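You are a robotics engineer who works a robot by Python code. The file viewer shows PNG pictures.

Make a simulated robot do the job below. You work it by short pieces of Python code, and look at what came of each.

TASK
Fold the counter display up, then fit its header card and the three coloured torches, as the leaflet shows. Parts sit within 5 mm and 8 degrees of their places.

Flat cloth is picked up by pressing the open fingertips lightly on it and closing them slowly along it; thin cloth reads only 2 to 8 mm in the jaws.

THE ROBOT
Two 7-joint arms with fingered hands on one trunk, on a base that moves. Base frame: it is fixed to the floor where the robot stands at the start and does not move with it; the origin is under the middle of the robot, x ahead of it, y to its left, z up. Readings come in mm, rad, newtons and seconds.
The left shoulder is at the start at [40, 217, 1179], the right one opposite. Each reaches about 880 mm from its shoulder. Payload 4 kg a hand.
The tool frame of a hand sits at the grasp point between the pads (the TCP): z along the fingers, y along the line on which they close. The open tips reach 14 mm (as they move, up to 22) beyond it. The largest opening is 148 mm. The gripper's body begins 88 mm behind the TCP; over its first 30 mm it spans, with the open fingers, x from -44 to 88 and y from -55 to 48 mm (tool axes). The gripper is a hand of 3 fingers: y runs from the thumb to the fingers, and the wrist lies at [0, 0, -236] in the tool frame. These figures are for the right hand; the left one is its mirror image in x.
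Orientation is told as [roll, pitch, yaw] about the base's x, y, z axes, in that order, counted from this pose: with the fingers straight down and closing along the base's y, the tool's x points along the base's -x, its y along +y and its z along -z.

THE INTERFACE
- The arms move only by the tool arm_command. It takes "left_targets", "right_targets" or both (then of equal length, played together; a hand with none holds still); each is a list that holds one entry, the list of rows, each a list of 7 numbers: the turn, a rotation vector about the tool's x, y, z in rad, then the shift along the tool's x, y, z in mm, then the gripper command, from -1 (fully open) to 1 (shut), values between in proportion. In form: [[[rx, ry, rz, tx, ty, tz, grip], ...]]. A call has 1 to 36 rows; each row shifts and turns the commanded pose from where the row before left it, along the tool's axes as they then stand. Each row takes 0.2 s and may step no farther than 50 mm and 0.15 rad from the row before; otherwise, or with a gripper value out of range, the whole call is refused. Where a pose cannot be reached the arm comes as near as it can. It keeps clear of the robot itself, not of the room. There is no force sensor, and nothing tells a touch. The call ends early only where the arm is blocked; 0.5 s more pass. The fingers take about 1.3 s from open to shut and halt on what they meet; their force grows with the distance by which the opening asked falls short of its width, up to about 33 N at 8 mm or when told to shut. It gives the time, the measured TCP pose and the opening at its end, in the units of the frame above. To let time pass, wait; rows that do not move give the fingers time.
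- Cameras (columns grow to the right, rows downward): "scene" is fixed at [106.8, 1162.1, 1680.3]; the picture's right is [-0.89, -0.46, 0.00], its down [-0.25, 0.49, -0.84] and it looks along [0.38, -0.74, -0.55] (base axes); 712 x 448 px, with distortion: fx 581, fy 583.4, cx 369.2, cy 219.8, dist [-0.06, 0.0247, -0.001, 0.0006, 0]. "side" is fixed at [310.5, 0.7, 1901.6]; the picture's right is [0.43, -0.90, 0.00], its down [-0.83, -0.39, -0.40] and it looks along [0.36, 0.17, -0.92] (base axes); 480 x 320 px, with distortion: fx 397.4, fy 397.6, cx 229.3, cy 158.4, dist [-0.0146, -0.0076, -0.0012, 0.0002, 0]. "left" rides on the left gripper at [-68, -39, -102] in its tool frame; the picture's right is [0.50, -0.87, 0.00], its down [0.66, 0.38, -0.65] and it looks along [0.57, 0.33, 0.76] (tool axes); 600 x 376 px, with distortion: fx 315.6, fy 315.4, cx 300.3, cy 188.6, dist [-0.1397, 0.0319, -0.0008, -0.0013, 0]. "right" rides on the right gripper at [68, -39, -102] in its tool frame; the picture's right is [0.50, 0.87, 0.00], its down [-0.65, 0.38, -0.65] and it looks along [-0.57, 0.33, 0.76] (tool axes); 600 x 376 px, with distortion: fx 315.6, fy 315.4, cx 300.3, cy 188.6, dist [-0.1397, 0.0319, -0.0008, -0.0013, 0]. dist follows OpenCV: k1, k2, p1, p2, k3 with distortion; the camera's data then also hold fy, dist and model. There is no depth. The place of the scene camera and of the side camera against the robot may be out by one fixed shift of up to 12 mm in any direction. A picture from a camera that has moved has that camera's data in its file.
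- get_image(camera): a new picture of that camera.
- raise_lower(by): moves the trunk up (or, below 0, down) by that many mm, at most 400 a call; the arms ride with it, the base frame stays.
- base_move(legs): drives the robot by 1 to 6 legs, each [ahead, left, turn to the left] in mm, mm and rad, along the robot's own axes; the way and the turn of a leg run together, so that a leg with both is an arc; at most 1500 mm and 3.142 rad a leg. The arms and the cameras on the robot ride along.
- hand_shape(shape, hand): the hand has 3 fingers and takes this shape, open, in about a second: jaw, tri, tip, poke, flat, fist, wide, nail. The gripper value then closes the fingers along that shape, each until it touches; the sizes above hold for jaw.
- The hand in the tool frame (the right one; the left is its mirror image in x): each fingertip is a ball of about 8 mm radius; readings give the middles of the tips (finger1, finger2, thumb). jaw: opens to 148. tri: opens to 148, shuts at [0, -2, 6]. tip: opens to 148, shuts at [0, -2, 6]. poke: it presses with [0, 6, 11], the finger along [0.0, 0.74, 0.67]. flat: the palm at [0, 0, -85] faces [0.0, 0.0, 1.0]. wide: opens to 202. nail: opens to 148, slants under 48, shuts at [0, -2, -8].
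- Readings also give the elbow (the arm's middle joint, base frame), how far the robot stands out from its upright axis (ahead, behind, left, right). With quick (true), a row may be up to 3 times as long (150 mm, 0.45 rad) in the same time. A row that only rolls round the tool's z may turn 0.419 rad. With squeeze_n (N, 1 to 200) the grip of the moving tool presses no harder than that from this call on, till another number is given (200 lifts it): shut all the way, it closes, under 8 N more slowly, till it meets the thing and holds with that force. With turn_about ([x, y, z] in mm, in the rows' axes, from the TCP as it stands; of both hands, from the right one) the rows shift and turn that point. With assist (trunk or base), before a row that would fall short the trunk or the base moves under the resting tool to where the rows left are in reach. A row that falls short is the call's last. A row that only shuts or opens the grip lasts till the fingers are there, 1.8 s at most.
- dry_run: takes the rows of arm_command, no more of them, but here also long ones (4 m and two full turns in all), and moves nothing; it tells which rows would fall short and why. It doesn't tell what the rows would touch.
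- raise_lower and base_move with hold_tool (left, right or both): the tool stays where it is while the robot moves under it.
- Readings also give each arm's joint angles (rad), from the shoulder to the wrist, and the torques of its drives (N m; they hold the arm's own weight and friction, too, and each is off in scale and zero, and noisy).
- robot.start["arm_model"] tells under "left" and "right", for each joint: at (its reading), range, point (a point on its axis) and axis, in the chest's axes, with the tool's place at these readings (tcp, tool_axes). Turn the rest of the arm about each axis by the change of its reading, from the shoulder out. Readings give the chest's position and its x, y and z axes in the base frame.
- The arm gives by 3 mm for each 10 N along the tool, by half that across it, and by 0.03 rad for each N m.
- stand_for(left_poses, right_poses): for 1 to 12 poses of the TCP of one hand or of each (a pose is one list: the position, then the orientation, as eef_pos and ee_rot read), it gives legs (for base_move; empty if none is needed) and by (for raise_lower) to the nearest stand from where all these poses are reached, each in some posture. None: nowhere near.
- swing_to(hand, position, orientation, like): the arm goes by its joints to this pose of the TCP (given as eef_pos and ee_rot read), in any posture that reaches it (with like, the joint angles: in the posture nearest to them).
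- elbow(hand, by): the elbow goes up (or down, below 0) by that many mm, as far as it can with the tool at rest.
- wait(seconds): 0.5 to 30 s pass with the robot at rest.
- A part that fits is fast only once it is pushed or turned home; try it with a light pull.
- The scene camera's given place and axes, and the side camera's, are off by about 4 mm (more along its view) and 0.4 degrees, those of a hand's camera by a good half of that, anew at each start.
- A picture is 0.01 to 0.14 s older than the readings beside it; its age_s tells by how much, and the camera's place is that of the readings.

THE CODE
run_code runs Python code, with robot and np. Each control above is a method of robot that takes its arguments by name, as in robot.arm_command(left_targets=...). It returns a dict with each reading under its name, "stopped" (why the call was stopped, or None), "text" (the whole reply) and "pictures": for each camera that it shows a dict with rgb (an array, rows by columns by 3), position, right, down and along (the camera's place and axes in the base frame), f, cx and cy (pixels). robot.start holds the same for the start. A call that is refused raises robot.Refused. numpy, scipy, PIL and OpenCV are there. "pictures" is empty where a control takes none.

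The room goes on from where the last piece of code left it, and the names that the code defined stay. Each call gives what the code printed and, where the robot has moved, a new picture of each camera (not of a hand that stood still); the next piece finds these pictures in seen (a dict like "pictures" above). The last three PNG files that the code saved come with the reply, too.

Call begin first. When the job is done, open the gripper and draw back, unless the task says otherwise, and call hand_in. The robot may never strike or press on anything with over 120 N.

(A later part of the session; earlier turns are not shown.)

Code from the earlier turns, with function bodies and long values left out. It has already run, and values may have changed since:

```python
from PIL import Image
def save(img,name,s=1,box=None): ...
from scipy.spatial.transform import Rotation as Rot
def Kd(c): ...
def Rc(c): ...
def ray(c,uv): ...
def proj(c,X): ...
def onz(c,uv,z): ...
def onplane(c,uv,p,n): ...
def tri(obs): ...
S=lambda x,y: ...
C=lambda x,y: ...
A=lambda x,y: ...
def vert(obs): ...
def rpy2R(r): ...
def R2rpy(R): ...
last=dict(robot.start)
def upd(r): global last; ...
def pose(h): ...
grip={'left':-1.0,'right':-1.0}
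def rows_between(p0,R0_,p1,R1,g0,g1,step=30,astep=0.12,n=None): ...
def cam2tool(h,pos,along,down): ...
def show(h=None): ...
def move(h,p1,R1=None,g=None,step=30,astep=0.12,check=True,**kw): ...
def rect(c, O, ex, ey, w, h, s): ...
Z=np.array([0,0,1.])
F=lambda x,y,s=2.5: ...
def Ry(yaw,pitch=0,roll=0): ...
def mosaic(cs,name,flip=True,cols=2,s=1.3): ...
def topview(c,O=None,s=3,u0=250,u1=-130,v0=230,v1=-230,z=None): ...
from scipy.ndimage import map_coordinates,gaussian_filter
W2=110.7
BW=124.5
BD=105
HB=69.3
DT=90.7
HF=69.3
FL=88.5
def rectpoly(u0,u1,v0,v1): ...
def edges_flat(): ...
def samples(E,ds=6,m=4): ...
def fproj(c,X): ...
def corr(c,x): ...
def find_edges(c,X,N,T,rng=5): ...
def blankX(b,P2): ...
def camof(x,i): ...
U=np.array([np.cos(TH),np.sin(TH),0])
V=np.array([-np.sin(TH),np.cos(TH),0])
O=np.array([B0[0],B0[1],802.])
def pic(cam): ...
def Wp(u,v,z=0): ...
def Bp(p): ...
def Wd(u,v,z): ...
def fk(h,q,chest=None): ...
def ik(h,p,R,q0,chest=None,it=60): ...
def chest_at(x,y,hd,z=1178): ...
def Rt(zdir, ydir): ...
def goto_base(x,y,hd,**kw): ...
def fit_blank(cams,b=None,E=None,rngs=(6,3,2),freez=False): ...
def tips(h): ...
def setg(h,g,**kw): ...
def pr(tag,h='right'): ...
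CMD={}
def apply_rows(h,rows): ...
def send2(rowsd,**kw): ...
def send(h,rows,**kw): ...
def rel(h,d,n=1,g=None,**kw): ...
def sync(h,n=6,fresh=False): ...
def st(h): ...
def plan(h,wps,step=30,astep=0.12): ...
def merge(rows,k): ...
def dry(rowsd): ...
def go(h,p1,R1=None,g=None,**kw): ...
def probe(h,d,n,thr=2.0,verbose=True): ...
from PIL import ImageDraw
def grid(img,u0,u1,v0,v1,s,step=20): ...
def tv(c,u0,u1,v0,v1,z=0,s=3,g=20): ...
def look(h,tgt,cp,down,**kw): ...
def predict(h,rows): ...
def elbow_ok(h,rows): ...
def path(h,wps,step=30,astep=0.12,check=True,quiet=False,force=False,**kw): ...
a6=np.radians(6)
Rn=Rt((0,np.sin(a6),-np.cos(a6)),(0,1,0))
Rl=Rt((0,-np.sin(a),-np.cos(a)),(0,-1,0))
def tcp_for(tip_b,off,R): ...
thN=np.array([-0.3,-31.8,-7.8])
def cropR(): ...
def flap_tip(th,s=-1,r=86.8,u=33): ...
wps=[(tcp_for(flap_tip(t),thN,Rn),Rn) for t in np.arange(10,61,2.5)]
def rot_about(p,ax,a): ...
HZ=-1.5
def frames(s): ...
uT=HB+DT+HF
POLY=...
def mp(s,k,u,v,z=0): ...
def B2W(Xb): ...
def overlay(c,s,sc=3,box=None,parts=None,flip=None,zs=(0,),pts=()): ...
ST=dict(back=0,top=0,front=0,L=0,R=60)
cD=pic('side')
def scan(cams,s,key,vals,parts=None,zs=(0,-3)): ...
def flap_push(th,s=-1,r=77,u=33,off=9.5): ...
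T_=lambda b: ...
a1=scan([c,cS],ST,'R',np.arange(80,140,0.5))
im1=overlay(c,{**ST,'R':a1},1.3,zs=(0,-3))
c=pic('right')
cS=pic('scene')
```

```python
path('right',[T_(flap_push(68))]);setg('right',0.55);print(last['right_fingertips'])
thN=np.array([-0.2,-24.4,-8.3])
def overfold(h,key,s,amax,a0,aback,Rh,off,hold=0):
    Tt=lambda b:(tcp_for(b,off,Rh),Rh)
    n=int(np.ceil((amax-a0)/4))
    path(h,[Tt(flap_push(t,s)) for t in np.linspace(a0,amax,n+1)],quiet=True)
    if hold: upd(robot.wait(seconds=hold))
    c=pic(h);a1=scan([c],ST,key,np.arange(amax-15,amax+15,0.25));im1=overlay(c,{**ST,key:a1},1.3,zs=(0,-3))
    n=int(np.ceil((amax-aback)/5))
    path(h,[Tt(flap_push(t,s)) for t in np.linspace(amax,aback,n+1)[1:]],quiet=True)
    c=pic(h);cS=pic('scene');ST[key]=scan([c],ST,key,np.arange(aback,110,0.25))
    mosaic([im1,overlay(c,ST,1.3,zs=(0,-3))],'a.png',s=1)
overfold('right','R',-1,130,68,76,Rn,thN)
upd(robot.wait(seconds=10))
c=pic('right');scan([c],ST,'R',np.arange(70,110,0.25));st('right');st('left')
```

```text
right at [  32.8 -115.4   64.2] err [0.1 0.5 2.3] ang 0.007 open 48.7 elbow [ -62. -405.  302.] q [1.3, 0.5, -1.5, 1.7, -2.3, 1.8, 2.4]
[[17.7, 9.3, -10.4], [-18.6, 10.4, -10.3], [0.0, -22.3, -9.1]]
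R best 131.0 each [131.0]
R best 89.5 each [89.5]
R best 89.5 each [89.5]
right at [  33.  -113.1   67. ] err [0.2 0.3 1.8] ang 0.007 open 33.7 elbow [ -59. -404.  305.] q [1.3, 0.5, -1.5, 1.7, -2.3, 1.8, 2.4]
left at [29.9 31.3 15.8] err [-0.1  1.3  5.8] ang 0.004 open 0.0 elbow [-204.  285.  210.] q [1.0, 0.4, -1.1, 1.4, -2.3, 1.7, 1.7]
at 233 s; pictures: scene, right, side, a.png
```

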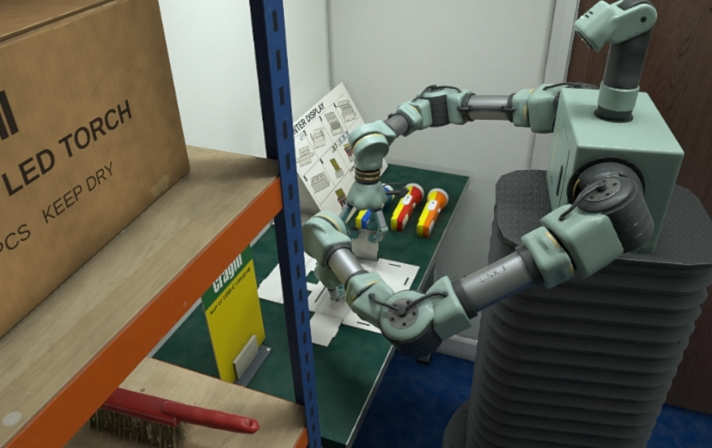

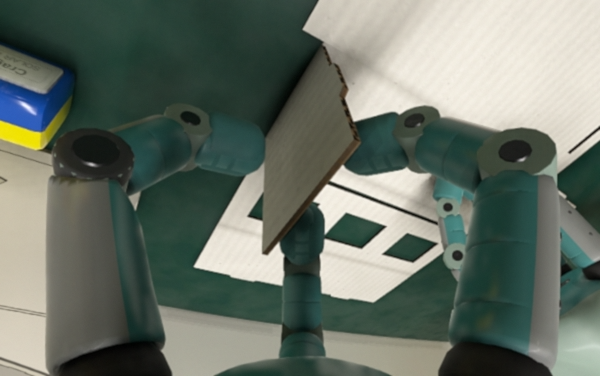

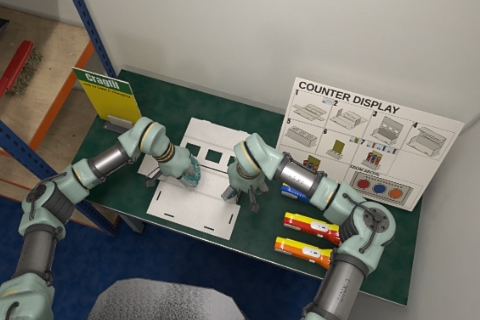

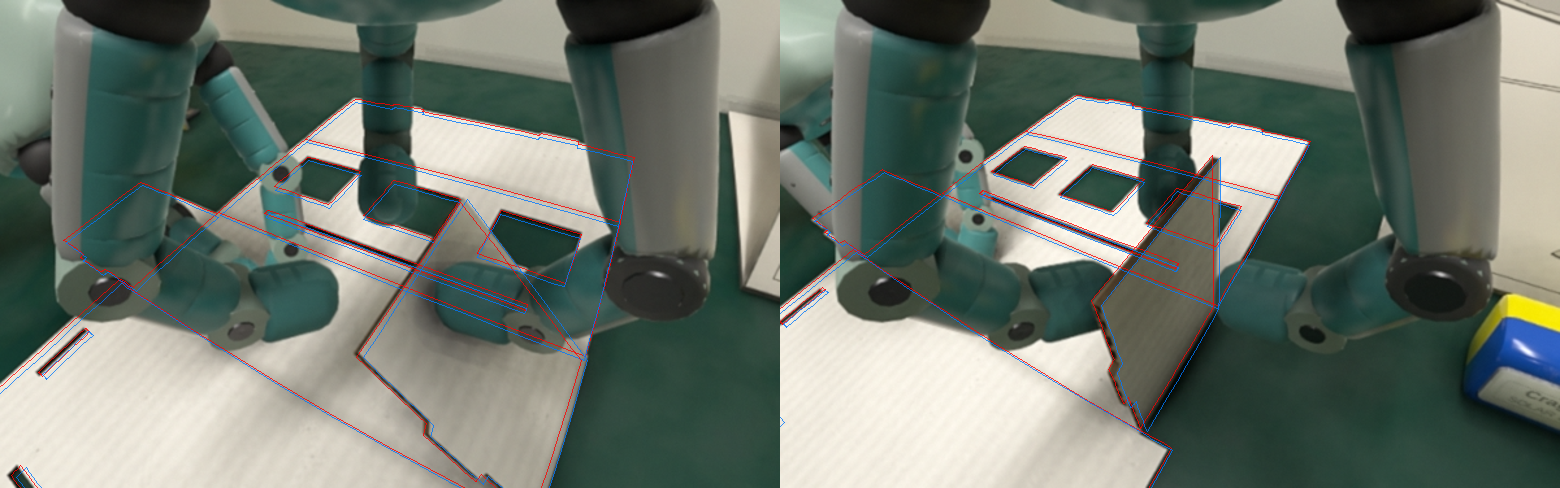

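```python
print(tips('right'))
rel('right',(0,8,3),n=2,g=0.35);rel('right',(0,0,45),n=3);setg('right',-0.6)
c=pic('right');cS=pic('scene');ST['R']=scan([c,cS],ST,'R',np.arange(70,110,0.25))
save(overlay(c,ST,5,(160,20,440,260),zs=(0,-3)),'a.png')
```

```text
[[  11.6  -102.18   76.03]
 [  53.6  -102.44   76.5 ]
 [  33.12 -139.38   72.1 ]]
R best 88.2 each [79.2, 87.5]
at 236 s; pictures: scene, right, side, a.png
```

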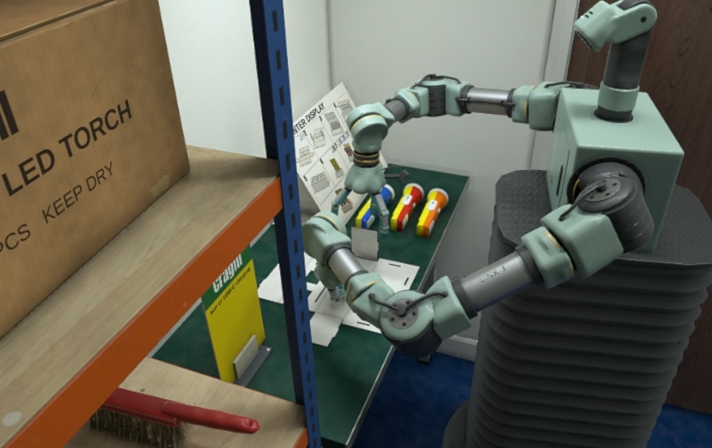

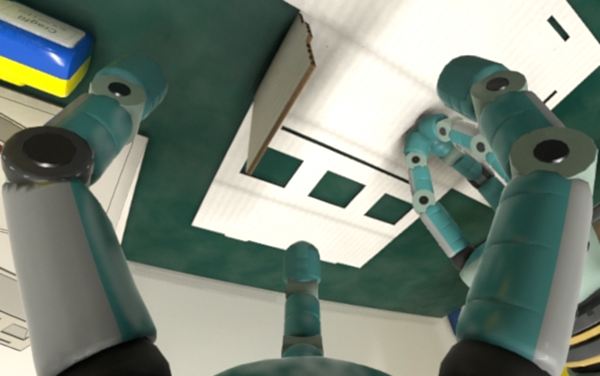

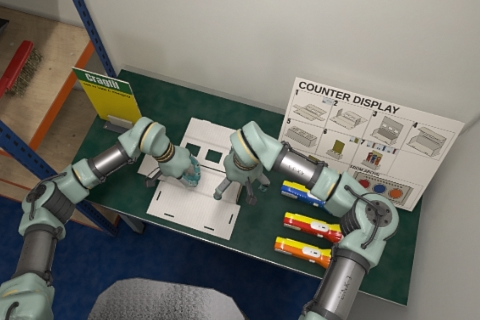

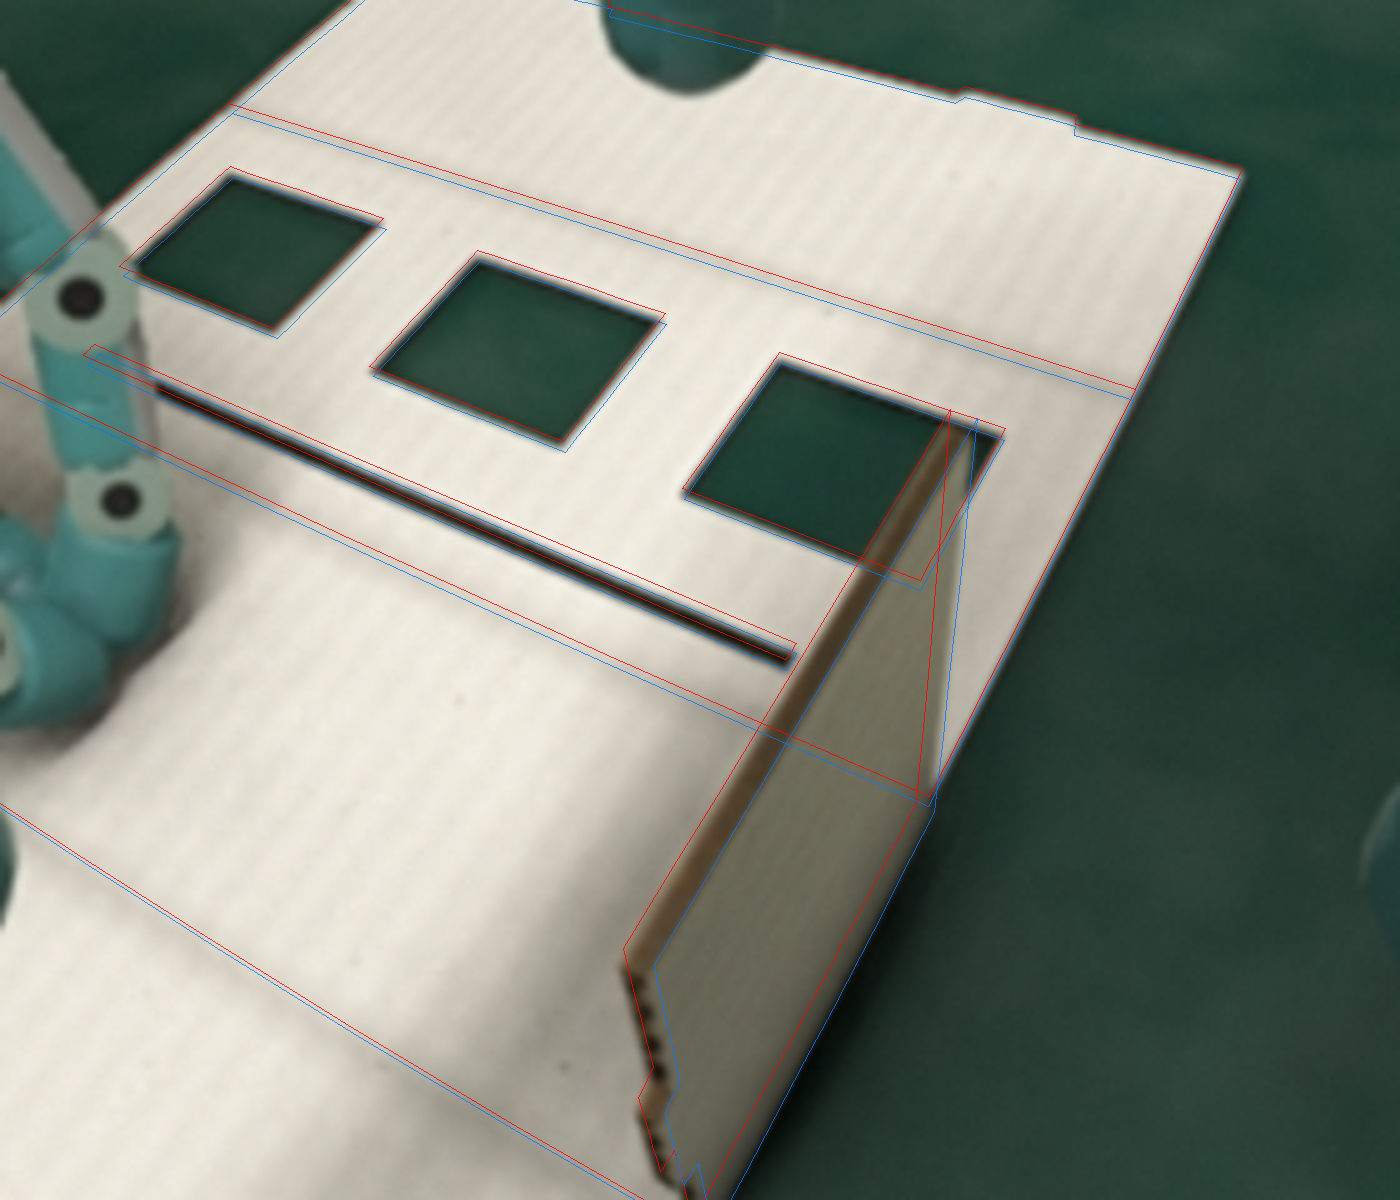

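```python
rel('left',(0,0,8),n=2);go('left',Wp(20,100,110),Rl)
Rnl=Rt((0,-np.sin(a6),-np.cos(a6)),(0,-1,0))
go('left',Wp(20,175,100),Rnl)
upd(robot.hand_shape(shape='nail',hand='left'));grip['left']=-1;setg('left',0.35);setg('left',0.35);print(last['left_fingertips'])
rel('right',(0,0,30),n=2)
upd(robot.hand_shape(shape='jaw',hand='right'));grip['right']=-1;setg('right',1)
Rh=Rt((0.5,0.2,-0.85),(0,1,0))
go('right',Wp(-10,-35,150),Rh);go('right',Wp(15,-25,22),Rh,step=20);print(tips('right'))
probe('right',(0,0,-2),9,4.5)
```

```text
left at [ 17.5  99.5 111.4] err [-2.5 -0.5  1.4] ang 0.003 open 0.0 elbow [-220.  340.  261.] q [1.2, 0.6, -1.0, 1.5, -2.2, 1.9, 1.7]
left at [ 19.6 172.9 101.6] err [-0.4 -2.1  1.6] ang 0.008 open 0.0 elbow [-213.  352.  307.] q [1.3, 0.6, -1.3, 1.6, -2.4, 2.0, 1.6]
[[-28.7, 16.0, -7.7], [28.0, 16.1, -7.5], [0.1, -31.9, -7.0]]
right at [-10.4 -35.8 150.5] err [-0.4 -0.8  0.5] ang 0.009 open 0.0 elbow [ -41. -347.  355.] q [1.5, 0.4, -1.6, 2.2, -2.9, 2.0, 2.9]
right hand would fall short: row 5, 7 (row 5: joint 5, 7 at its end (1 is at the shoulder); short by 21.0 mm and 0.017 rad; another posture of the arm reaches the last pose; with assist the robot looks for a place from which the rows are in reach)
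right fingertips at the last pose, as now bent (base frame): [[633.0, 220.0, 818.0], [641.0, 221.0, 823.0], [638.0, 212.0, 820.0]]
Traceback (most recent call last):
  File "code33", line 9, in <module>
    go('right',Wp(-10,-35,150),Rh);go('right',Wp(15,-25,22),Rh,step=20);print(tips('right'))
                                   ~~^^^^^^^^^^^^^^^^^^^^^^^^^^^^^^^^^^
  File "code22", line 59, in go
    def go(h,p1,R1=None,g=None,**kw): return path(h,[(p1,R1,g)],**kw)
                                             ~~~~^^^^^^^^^^^^^^^^^^^^
  File "code25", line 22, in path
    if check and not dry({h:rows}): raise RuntimeError('unreachable')
                                    ^^^^^^^^^^^^^^^^^^^^^^^^^^^^^^^^^
RuntimeError: unreachable
at 254 s; pictures: scene, right, left, side
```

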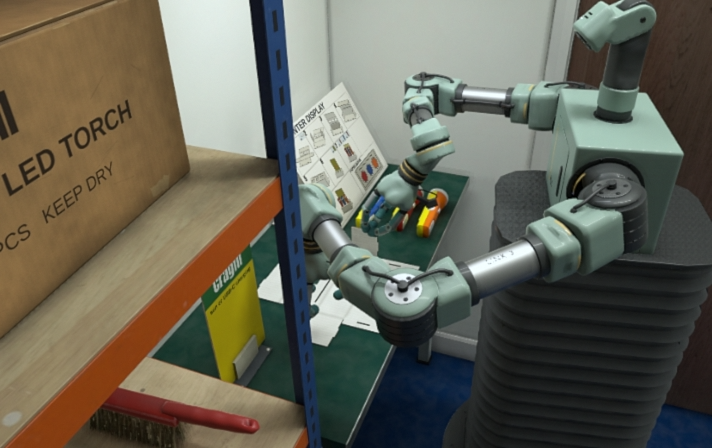

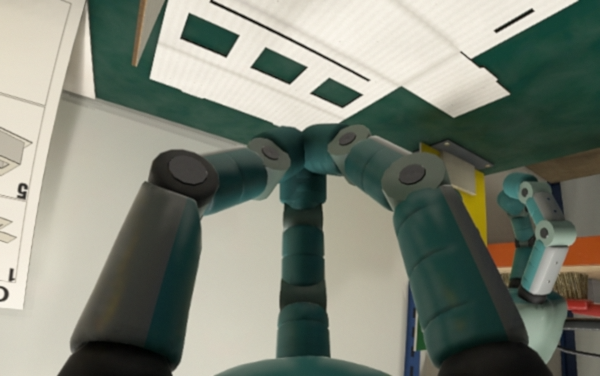

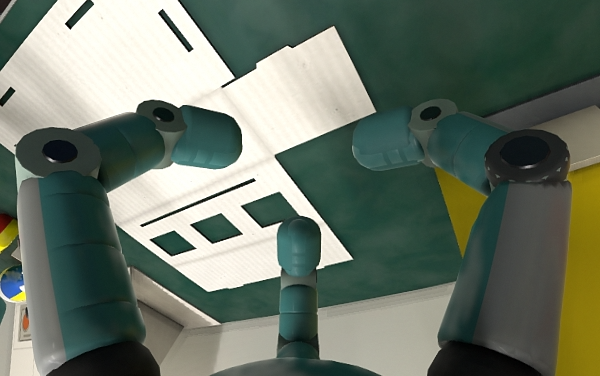

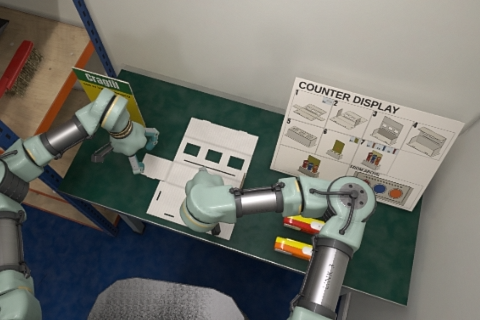

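```python
def chk(h,wps,step=30):
    rows=plan(h,wps,step);o=predict(h,rows)
    print(h,'pred q',o[-1][2].round(2),'elbow',o[-1][0].round(),'wrist',o[-1][1].round(),'dry',dry({h:rows}))
for zd,yd in [((0.35,0.2,-0.9),(-0.3,1,0)),((0.3,0.15,-0.9),(-0.5,1,0)),((0.42,0.25,-0.9),(-0.5,1,0))]:
    Rh=Rt(zd,yd);chk('right',[(Wp(0,-30,120),Rh),(Wp(15,-25,15),Rh)])
```

```text
right pred q [ 1.26  0.36 -1.65  1.86 -2.78  1.59  2.56] elbow [ -60. -350.  266.] wrist [-69. -73. 230.] dry True
right pred q [ 1.31  0.33 -1.69  1.81 -2.68  1.58  2.39] elbow [ -54. -337.  281.] wrist [-59. -62. 236.] dry True
right pred q [ 1.3   0.38 -1.74  1.91 -2.83  1.5   2.54] elbow [ -57. -355.  278.] wrist [-82. -83. 222.] dry True
at 254 s; pictures: scene, side
```

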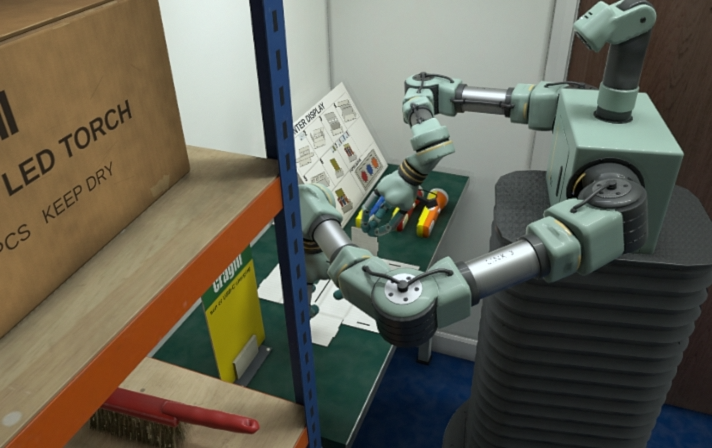

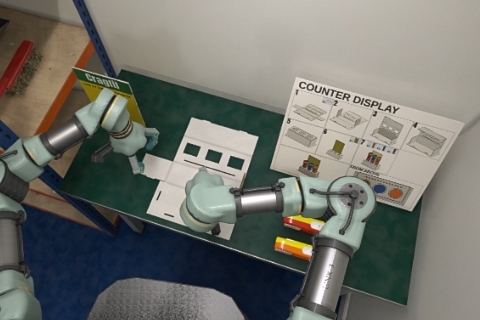

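```python
Rh=Rt((0.35,0.2,-0.9),(-0.3,1,0))
go('right',Wp(5,-28,120),Rh);go('right',Wp(24,-22,22),Rh,step=20);print(tips('right'))
probe('right',(0,0,-2),8,4.5)
thL=np.array([0.1,-31.9,-7.5])
go('left',tcp_for((33,216,50),thL,Rnl),Rnl)
go('left',tcp_for((33,216,12),thL,Rnl),Rnl,step=10)
for i in range(6):
    rel('left',(0,0,-1.5));print(Bp(CMD['left'][0]+Rnl@thL).round(1),tips('left')[2].round(1),tips('left')[:2,2].round(1),last['left_joint torques'][:4])
```

```text
right at [  3.4 -28.8 120.1] err [-1.6 -0.8  0.1] ang 0.007 open 0.0 elbow [ -44. -355.  342.] q [1.5, 0.4, -1.6, 2.0, -2.6, 1.8, 2.6]
right at [ 23.5 -22.4  22.2] err [-0.5 -0.4  0.2] ang 0.01 open 0.0 elbow [ -58. -349.  276.] q [1.3, 0.4, -1.7, 1.9, -2.8, 1.6, 2.6]
[[ 20.42 -19.96  15.17]
 [ 30.03 -16.75  18.49]
 [ 26.81 -26.3   16.4 ]]
1 cmd [ 24. -22.  20.] meas [ 24.  -21.6  21.5] e 1.5 tipz [5.8 6.9 5.7] [16.84, -0.88, 6.02, 0.74]
2 cmd [ 24. -22.  18.] meas [ 23.5 -22.6  19.6] e 1.6 tipz [5.8 6.9 5.7] [16.6, 0.04, 5.68, 1.17]
3 cmd [ 24. -22.  16.] meas [ 23.  -23.   17.6] e 1.6 tipz [5.8 6.9 5.7] [16.43, -0.74, 5.59, 0.85]
4 cmd [ 24. -22.  14.] meas [ 24.5 -22.6  16.2] e 2.2 tipz [5.8 6.9 5.3] [15.41, -0.84, 4.62, 0.48]
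5 cmd [ 24. -22.  12.] meas [ 24.4 -22.6  16. ] e 4.0 tipz [5.8 6.9 5.3] [14.42, 0.59, 4.38, 0.35]
6 cmd [ 24. -22.  10.] meas [ 24.3 -22.6  15.9] e 5.9 tipz [5.4 6.9 5.3] [13.7, 0.38, 3.76, -0.35]
left at [ 33.  181.3  48.4] err [ 0.1 -2.2  2.5] ang 0.006 open 49.0 elbow [-212.  345.  280.] q [1.2, 0.6, -1.3, 1.4, -2.4, 1.9, 1.6]
left at [ 33.2 183.1   8.8] err [ 0.3 -0.4  0.9] ang 0.008 open 49.0 elbow [-216.  336.  258.] q [1.2, 0.6, -1.3, 1.4, -2.4, 1.8, 1.6]
[ 33.  216.   10.5] [ 33.6 215.   12.7] [18.3 18.4] [17.4, 2.22, 6.04, 2.67]
[ 33. 216.   9.] [ 33.1 216.5  11.1] [16.7 16.8] [16.7, 1.91, 5.65, 2.36]
[ 33.  216.    7.5] [ 33.4 214.5   9.3] [14.9 15. ] [17.3, 1.18, 5.69, 2.08]
[ 33. 216.   6.] [ 32.7 215.9   6.5] [12.1 12.2] [17.24, 2.83, 6.01, 2.54]
[ 33.  216.    4.5] [ 32.4 216.5   4.8] [10.4 10.5] [17.37, 2.13, 5.94, 2.7]
[ 33. 216.   3.] [ 32.3 216.4   4.8] [10.2 10.4] [17.19, 1.51, 5.39, 2.0]
at 264 s; pictures: scene, right, left, side
```

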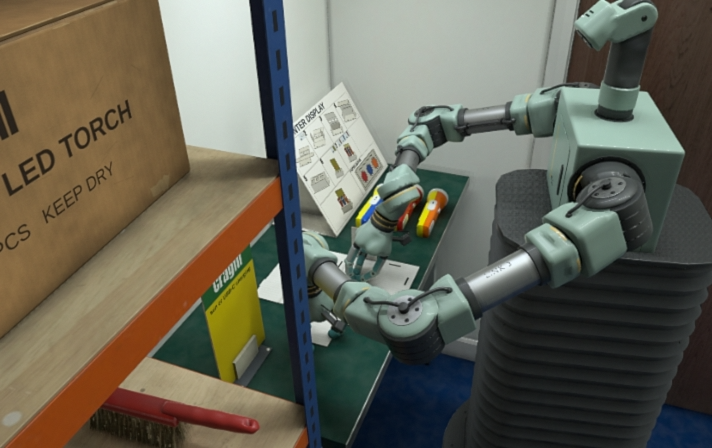

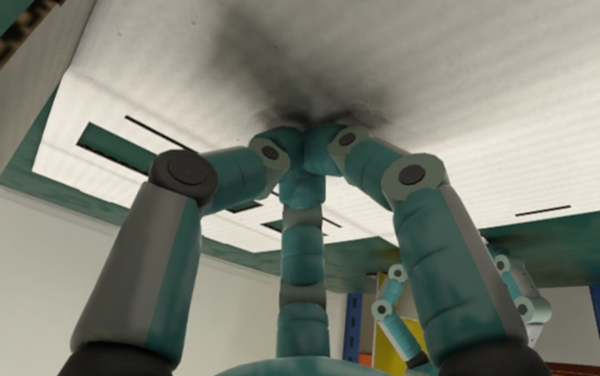

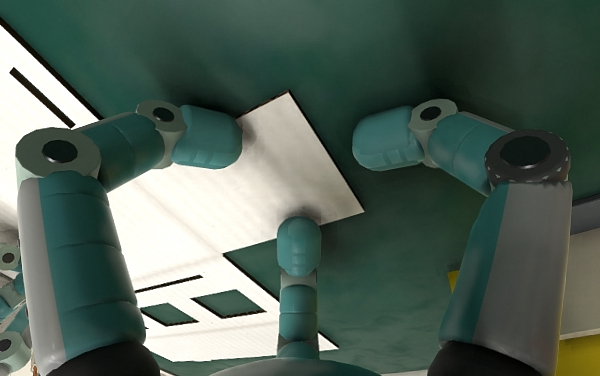

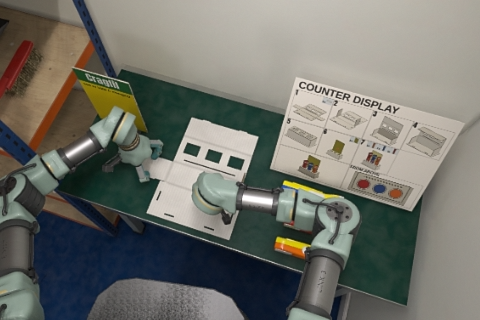

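```python
ims=[]
def cropL(): return pic('left')['rgb'][40:280,200:460]
rel('left',(0,0,-0.7))
for i in range(7):
    rel('left',(0,-2,0));print(Bp(CMD['left'][0]+Rnl@thL).round(1),tips('left')[2].round(1),last['left_fingertips'][2],last['left_joint torques'][:5])
    if i in(3,5,6): ims.append(cropL())
for i in range(3):
    rel('left',(0,-0.3,4.2),n=2);print(Bp(CMD['left'][0]+Rnl@thL).round(1),tips('left')[2].round(1),last['left_fingertips'][2],last['left_joint torques'][:5])
    ims.append(cropL())
mosaic(ims,'a.png',flip=False,cols=3,s=2)
```

```text
[ 33.  214.    2.3] [ 32.9 215.3   4.6] [0.2, -32.4, -7.8] [16.09, 0.65, 4.69, 1.91, 0.22]
[ 33.  212.    2.3] [ 32.2 213.6   4.9] [-0.6, -32.7, -6.8] [16.01, 0.33, 4.77, 2.59, 0.36]
[ 33.  210.    2.3] [ 32.7 210.6   6.6] [-0.3, -32.1, -6.9] [15.33, 0.5, 5.09, 2.61, 0.39]
[ 33.  208.    2.3] [ 33.4 208.5   4.7] [-0.3, -32.1, -6.9] [15.28, 0.91, 4.97, 2.27, 0.38]
[ 33.  206.    2.3] [ 33.1 206.9   6. ] [-0.3, -32.1, -6.9] [14.94, 0.1, 4.54, 1.91, 0.43]
[ 33.  204.    2.3] [ 33.2 206.3   6.4] [-0.3, -32.1, -6.9] [14.6, 0.09, 4.8, 2.78, 0.57]
[ 33.  202.    2.3] [ 32.8 203.9   5.8] [-0.3, -32.1, -6.9] [15.16, -0.31, 4.94, 2.8, 0.5]
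[ 33.  201.7   6.5] [ 32.1 202.3   6.1] [0.0, -33.0, -5.6] [17.12, 0.55, 5.95, 2.19, 0.72]
[ 33.  201.4  10.7] [ 32.1 202.2  11.2] [0.0, -33.0, -5.6] [18.03, 0.66, 6.33, 3.24, 0.36]
[ 33.  201.1  14.9] [ 32.5 201.5  12.8] [-0.2, -31.6, -5.0] [17.63, 0.46, 6.34, 3.08, 0.45]
at 272 s; pictures: scene, left, side, a.png
```

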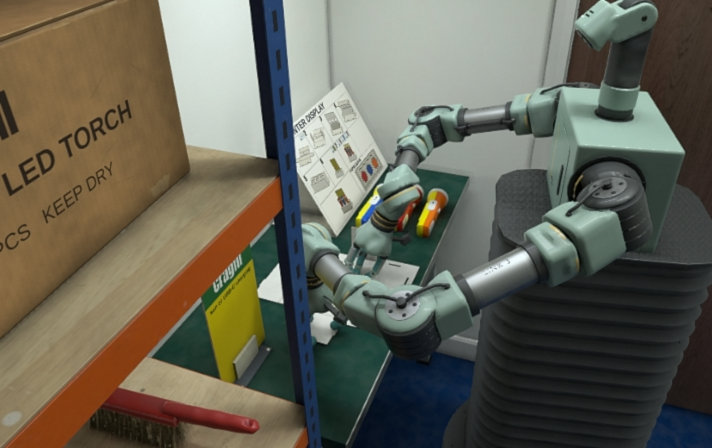

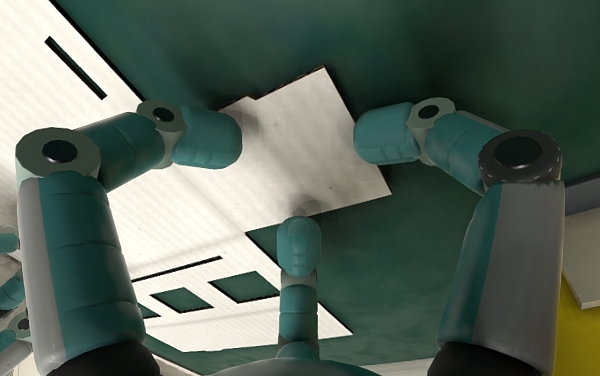

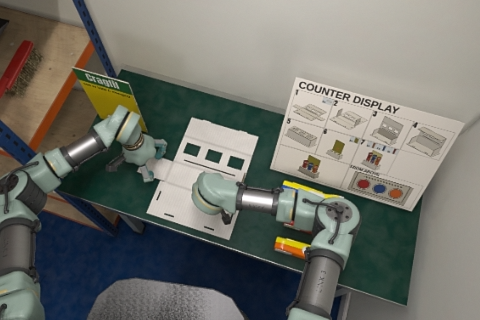

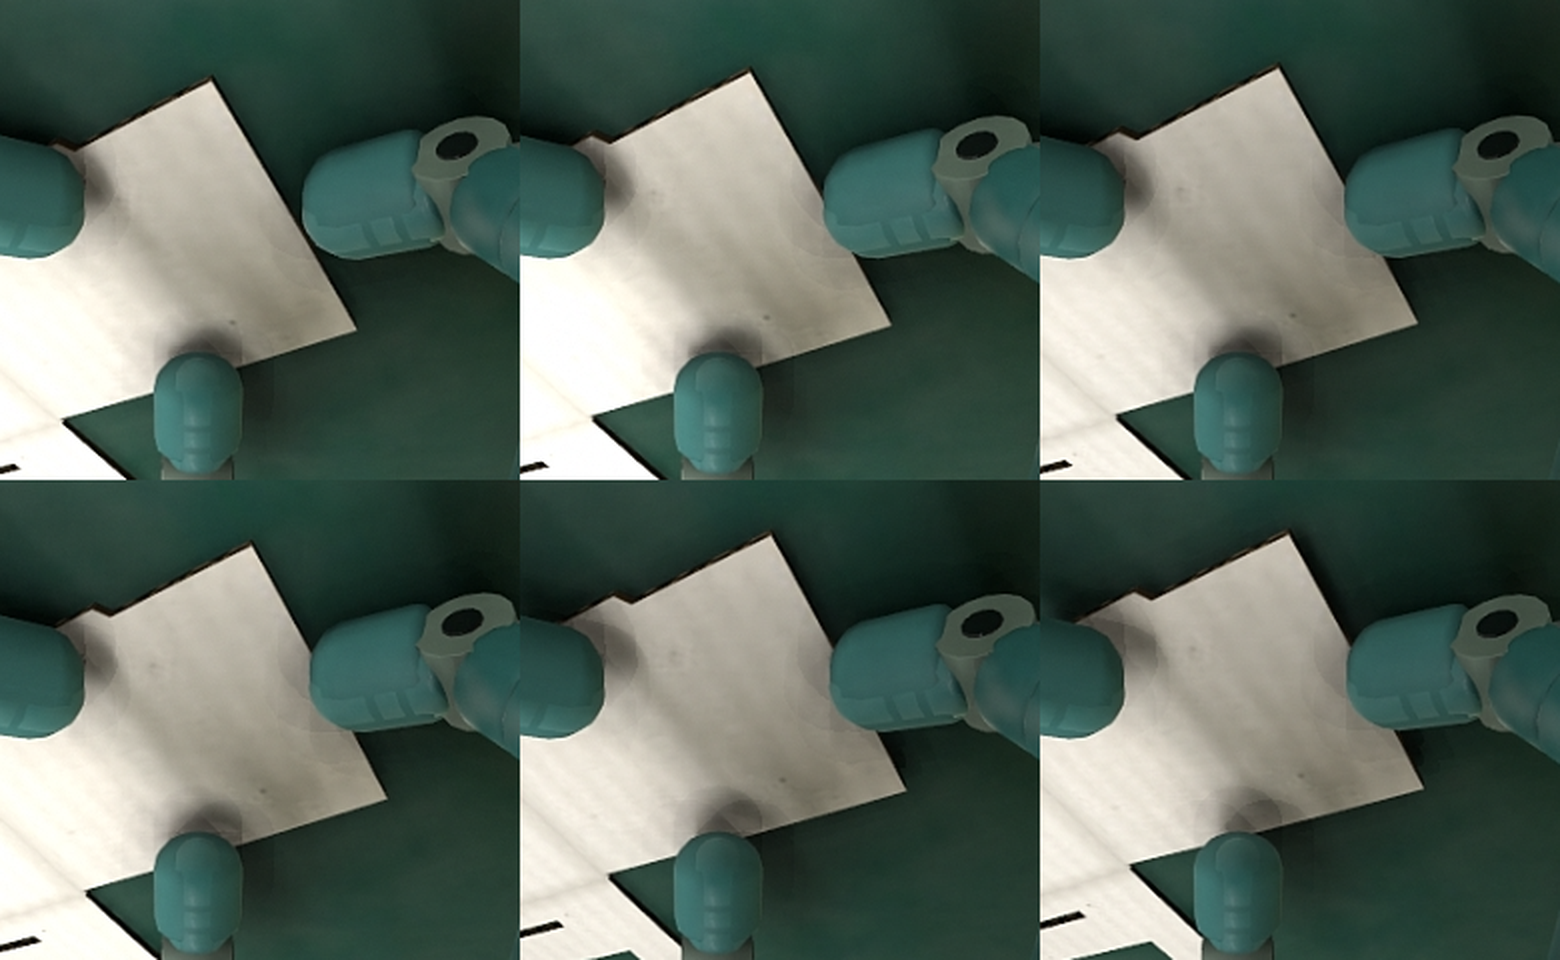

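```python
wps=[(tcp_for(flap_tip(t,1,r=86.5+t/40),thL,Rnl),Rnl) for t in np.arange(10,61,2.5)]
path('left',wps);print(tips('left')[2])
c=pic('left');scan([c],ST,'L',np.arange(8,90,0.5))
rel('left',(0,5,7),n=3);rel('left',(0,25,5),n=5);st('left');st('right')
c=pic('left');ST['L']=scan([c],ST,'L',np.arange(8,90,0.5))
save(overlay(c,ST,2.5,zs=(0,-3)),'a.png')
```

```text
left at [ 34.8 125.6  79.6] err [ 1.9 -0.6  3. ] ang 0.007 open 48.6 elbow [-192.  319.  288.] q [1.3, 0.5, -1.3, 1.5, -2.4, 2.0, 1.7]
[ 34.73 158.55  84.3 ]
L best 68.5 each [68.5]
left at [ 32.4 156.5  89.3] err [-0.5  0.3  0.7] ang 0.007 open 48.6 elbow [-203.  336.  297.] q [1.3, 0.6, -1.3, 1.5, -2.4, 2.0, 1.6]
right at [ 24.5 -22.7  15.7] err [ 0.5 -0.7  5.7] ang 0.01 open 0.0 elbow [ -60. -347.  268.] q [1.3, 0.4, -1.7, 1.9, -2.8, 1.6, 2.6]
L best 61.0 each [61.0]
at 280 s; pictures: scene, left, side, a.png
```

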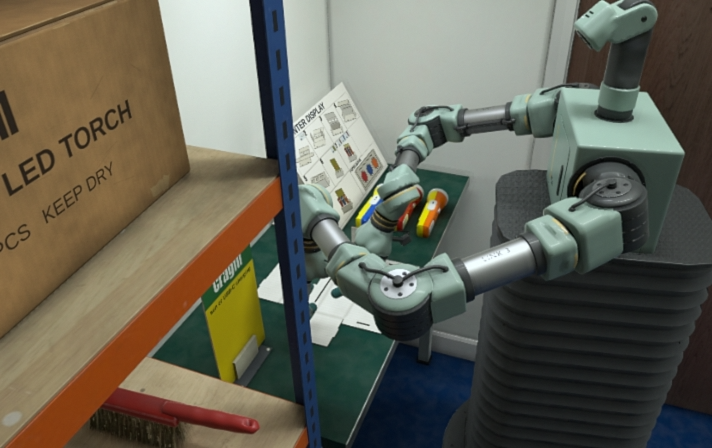

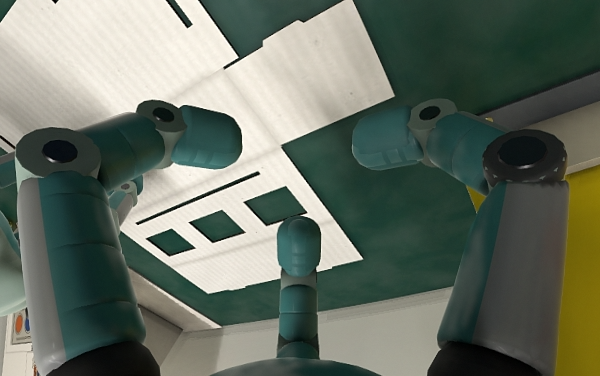

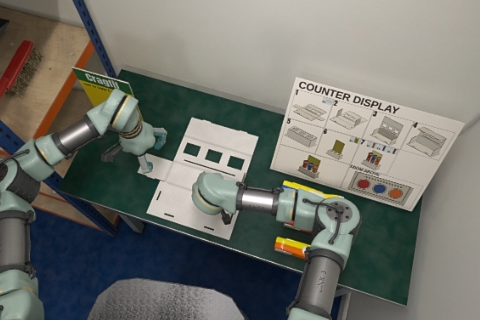

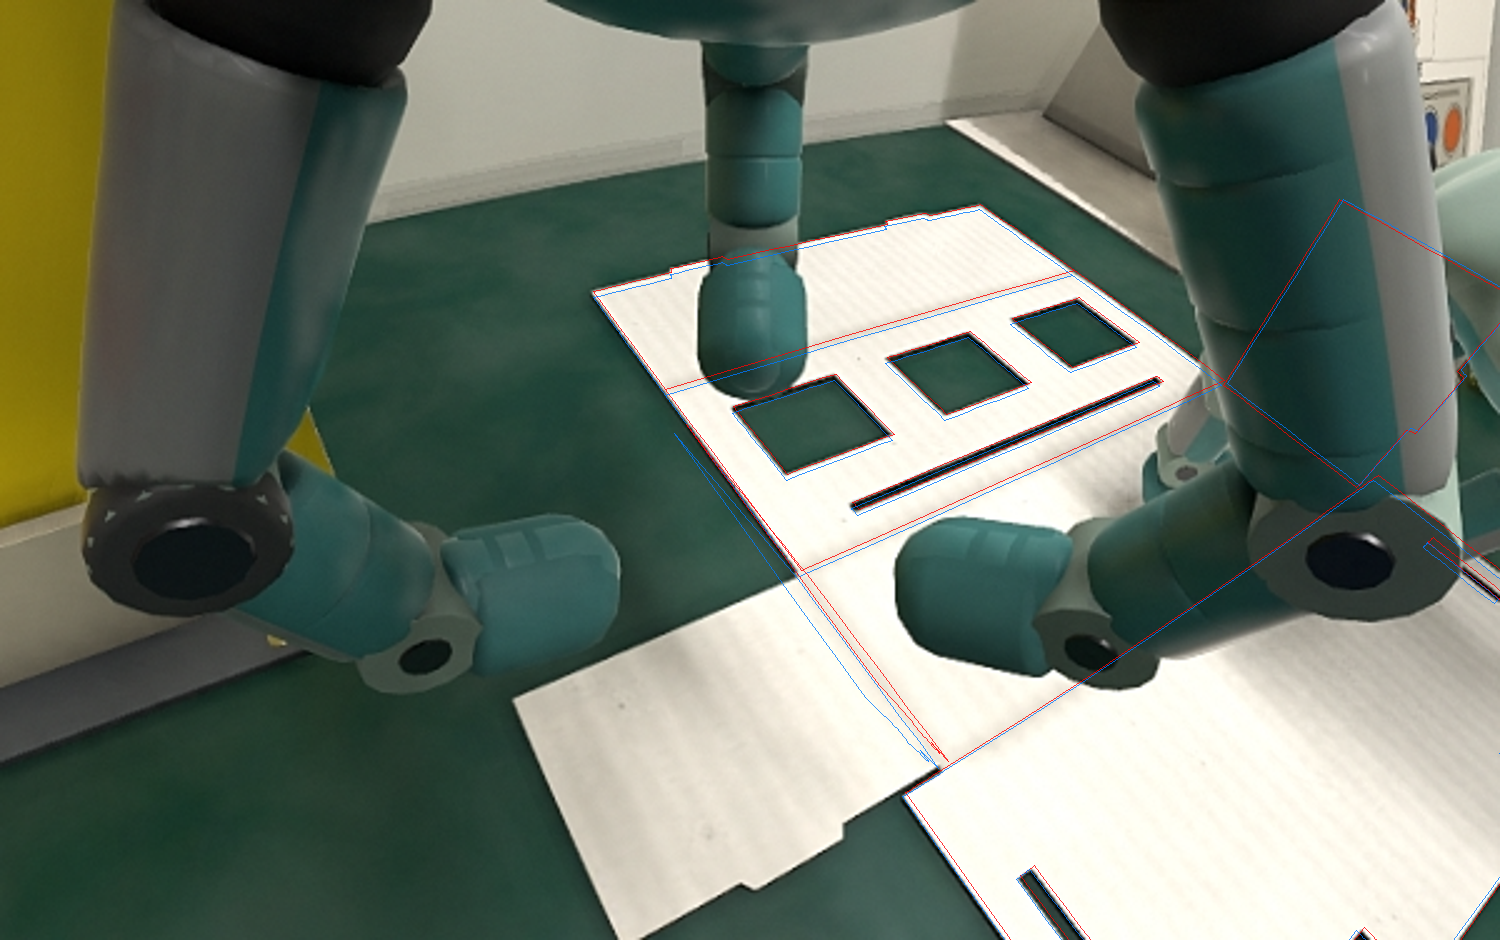

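```python
ST['L']=scan([c],ST,'L',np.arange(-1,25,0.25),zs=(0,))
E2=[e for e in edges_flat() if not(min(e[0][1],e[1][1])<-W2-20)]
b=fit_blank([c],E=E2,freez=True);print(Bp([b[0],b[1],802]))
go('left',tcp_for((33,214,40),thL,Rnl),Rnl,quiet=True)
go('left',tcp_for((33,214,8),thL,Rnl),Rnl,step=10,quiet=True)
go('left',tcp_for((33,214,2.5),thL,Rnl),Rnl,step=2,quiet=True)
def rep(h,off,R): print(Bp(CMD[h][0]+R@off).round(1),tips(h)[2].round(1),last[h+'_fingertips'][2],last[h+'_joint torques'][:5])
ims=[]
go('left',tcp_for((33,200,2.5),thL,Rnl),Rnl,step=1.5,quiet=True);rep('left',thL,Rnl);ims.append(cropL())
for t in [0,4,8,12,16]:
    b_=flap_tip(t,1,r=84.6);go('left',tcp_for(b_,thL,Rnl),Rnl,step=3,quiet=True);rep('left',thL,Rnl);ims.append(cropL())
mosaic(ims,'a.png',flip=False,cols=3,s=2)
```

```text
L best -1.0 each [-1.0]
blank [616.48 239.5 ] 7.02 801.7 n 172 med 0.11
[0.13 0.89 0.  ]
[ 33.  200.    2.5] [ 32.2 202.2   5.5] [-0.1, -33.3, -7.2] [15.35, -1.45, 4.82, 3.1, 0.66]
[ 33.  199.3   4.5] [ 34.1 201.6   6.2] [-0.5, -31.4, -6.2] [16.39, -0.51, 6.12, 3.47, 0.77]
[ 33.  199.1  10.4] [ 32.8 202.3   8.9] [0.1, -32.1, -5.0] [17.93, -0.51, 5.71, 2.68, 0.7]
[ 33.  198.5  16.3] [ 34.6 201.3  14.3] [0.4, -32.7, -4.8] [18.42, -0.64, 6.67, 3.13, 0.57]
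[ 33.  197.5  22.1] [ 33.6 199.9  19.7] [0.4, -32.7, -4.8] [17.55, -0.26, 6.15, 3.43, 0.85]
[ 33.  196.   27.8] [ 32.5 201.2  25.5] [0.5, -34.3, -4.3] [17.58, -0.54, 6.55, 3.04, 0.72]
at 289 s; pictures: scene, left, side, a.png
```

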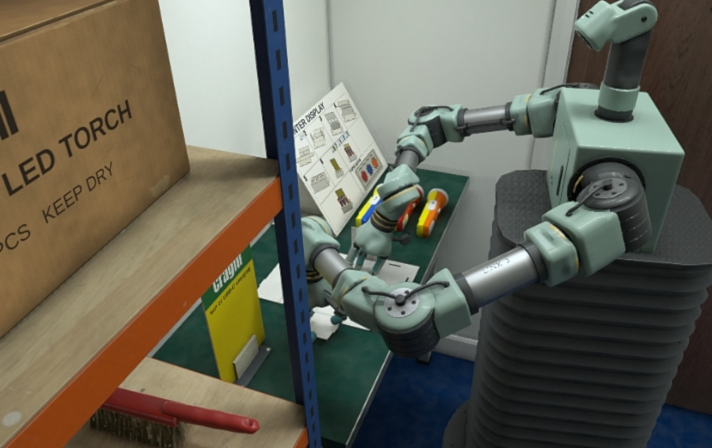

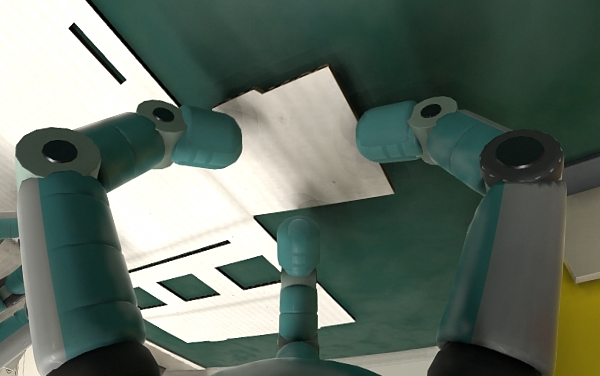

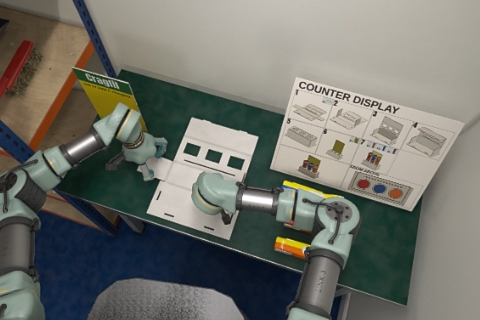

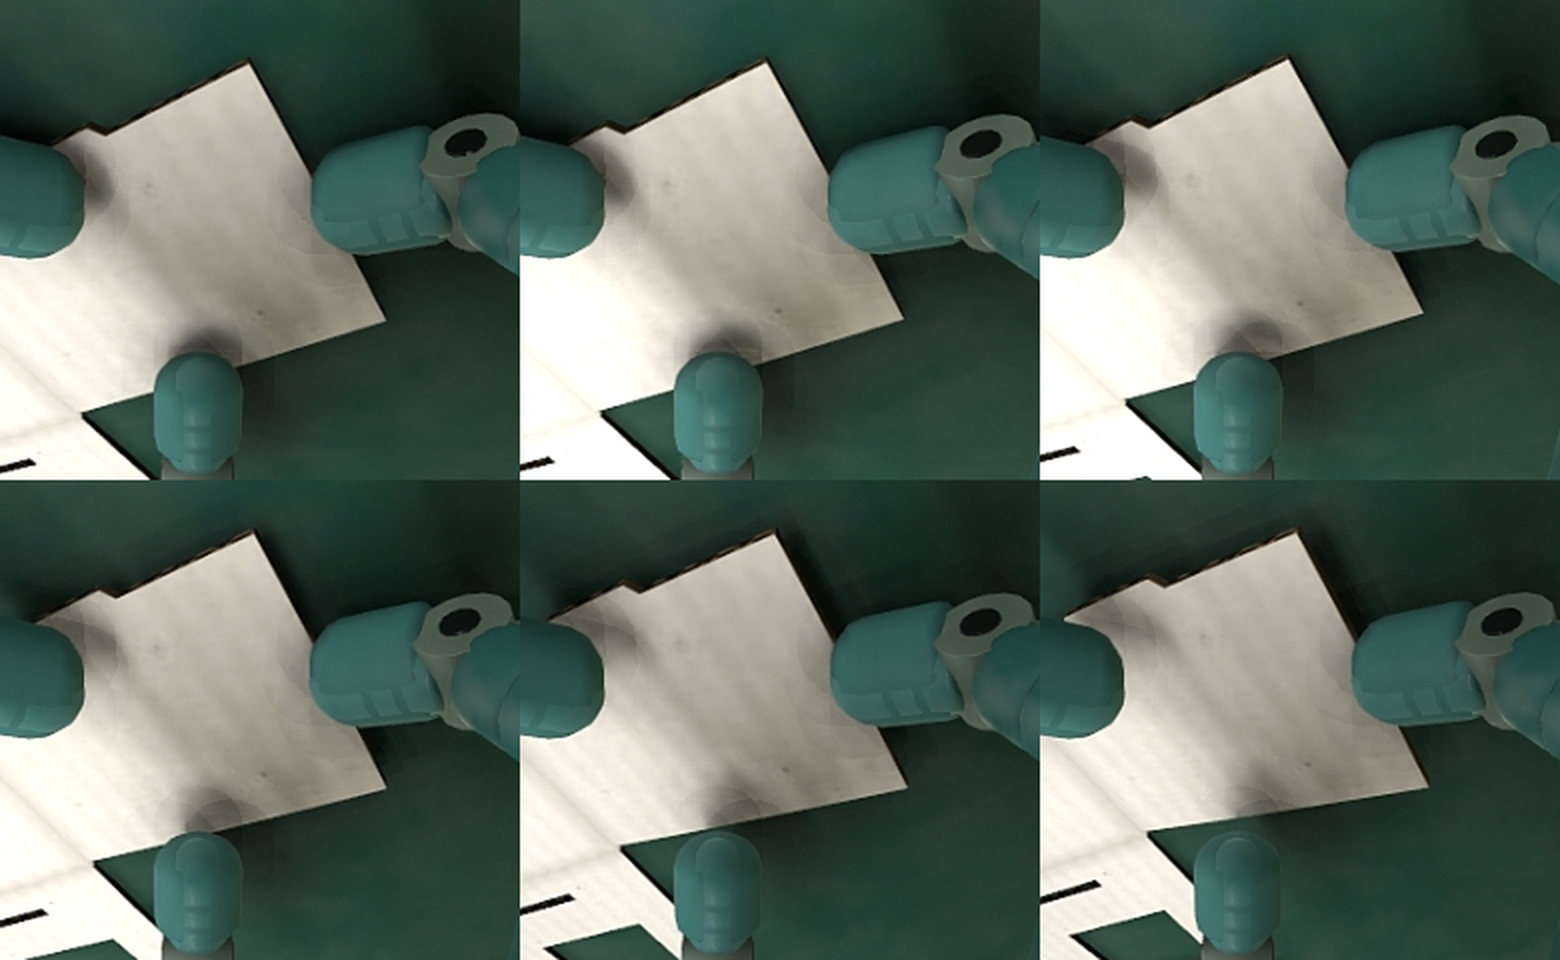

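```python
ims=[]
for t0,t1 in [(16,25),(25,35),(35,45),(45,60)]:
    path('left',[(tcp_for(flap_tip(t,1,r=84.6+max(0,t-20)/40*3),thL,Rnl),Rnl) for t in np.linspace(t0,t1,6)[1:]],quiet=True);rep('left',thL,Rnl);ims.append(cropL())
rel('left',(0,5,7),n=3);rel('left',(0,25,5),n=5);st('left');st('right');ims.append(cropL())
c=pic('left');ST['L']=scan([c],ST,'L',np.arange(8,55,0.5))
mosaic(ims,'a.png',flip=False,cols=3,s=2)
save(overlay(c,ST,2.,zs=(0,-3)),'b.png')
```

```text
[ 33.  191.7  40.4] [ 33.3 196.9  37.6] [0.5, -34.3, -4.3] [17.27, -1.75, 5.97, 3.41, 0.94]
[ 33.  184.9  53.7] [ 32.5 189.2  52.8] [0.8, -33.3, -3.7] [17.3, -1.7, 6.09, 3.35, 0.68]
[ 33.  175.8  65.6] [ 32.9 179.4  64.5] [-0.2, -34.0, -3.8] [17.07, -2.22, 5.92, 2.9, 0.6]
[ 33.  158.5  80.4] [ 32.6 159.3  82.2] [-0.3, -31.0, -5.9] [15.65, -1.3, 4.9, 2.79, 0.81]
left at [ 32.5 156.6  89.4] err [-0.4  0.6  1.2] ang 0.007 open 48.9 elbow [-200.  336.  301.] q [1.3, 0.6, -1.3, 1.5, -2.4, 2.0, 1.6]
right at [ 24.7 -22.7  15.7] err [ 0.7 -0.7  5.7] ang 0.01 open 0.0 elbow [ -59. -348.  267.] q [1.3, 0.4, -1.7, 1.9, -2.8, 1.6, 2.6]
L best 31.5 each [31.5]
at 297 s; pictures: scene, left, side, a.png, b.png
```

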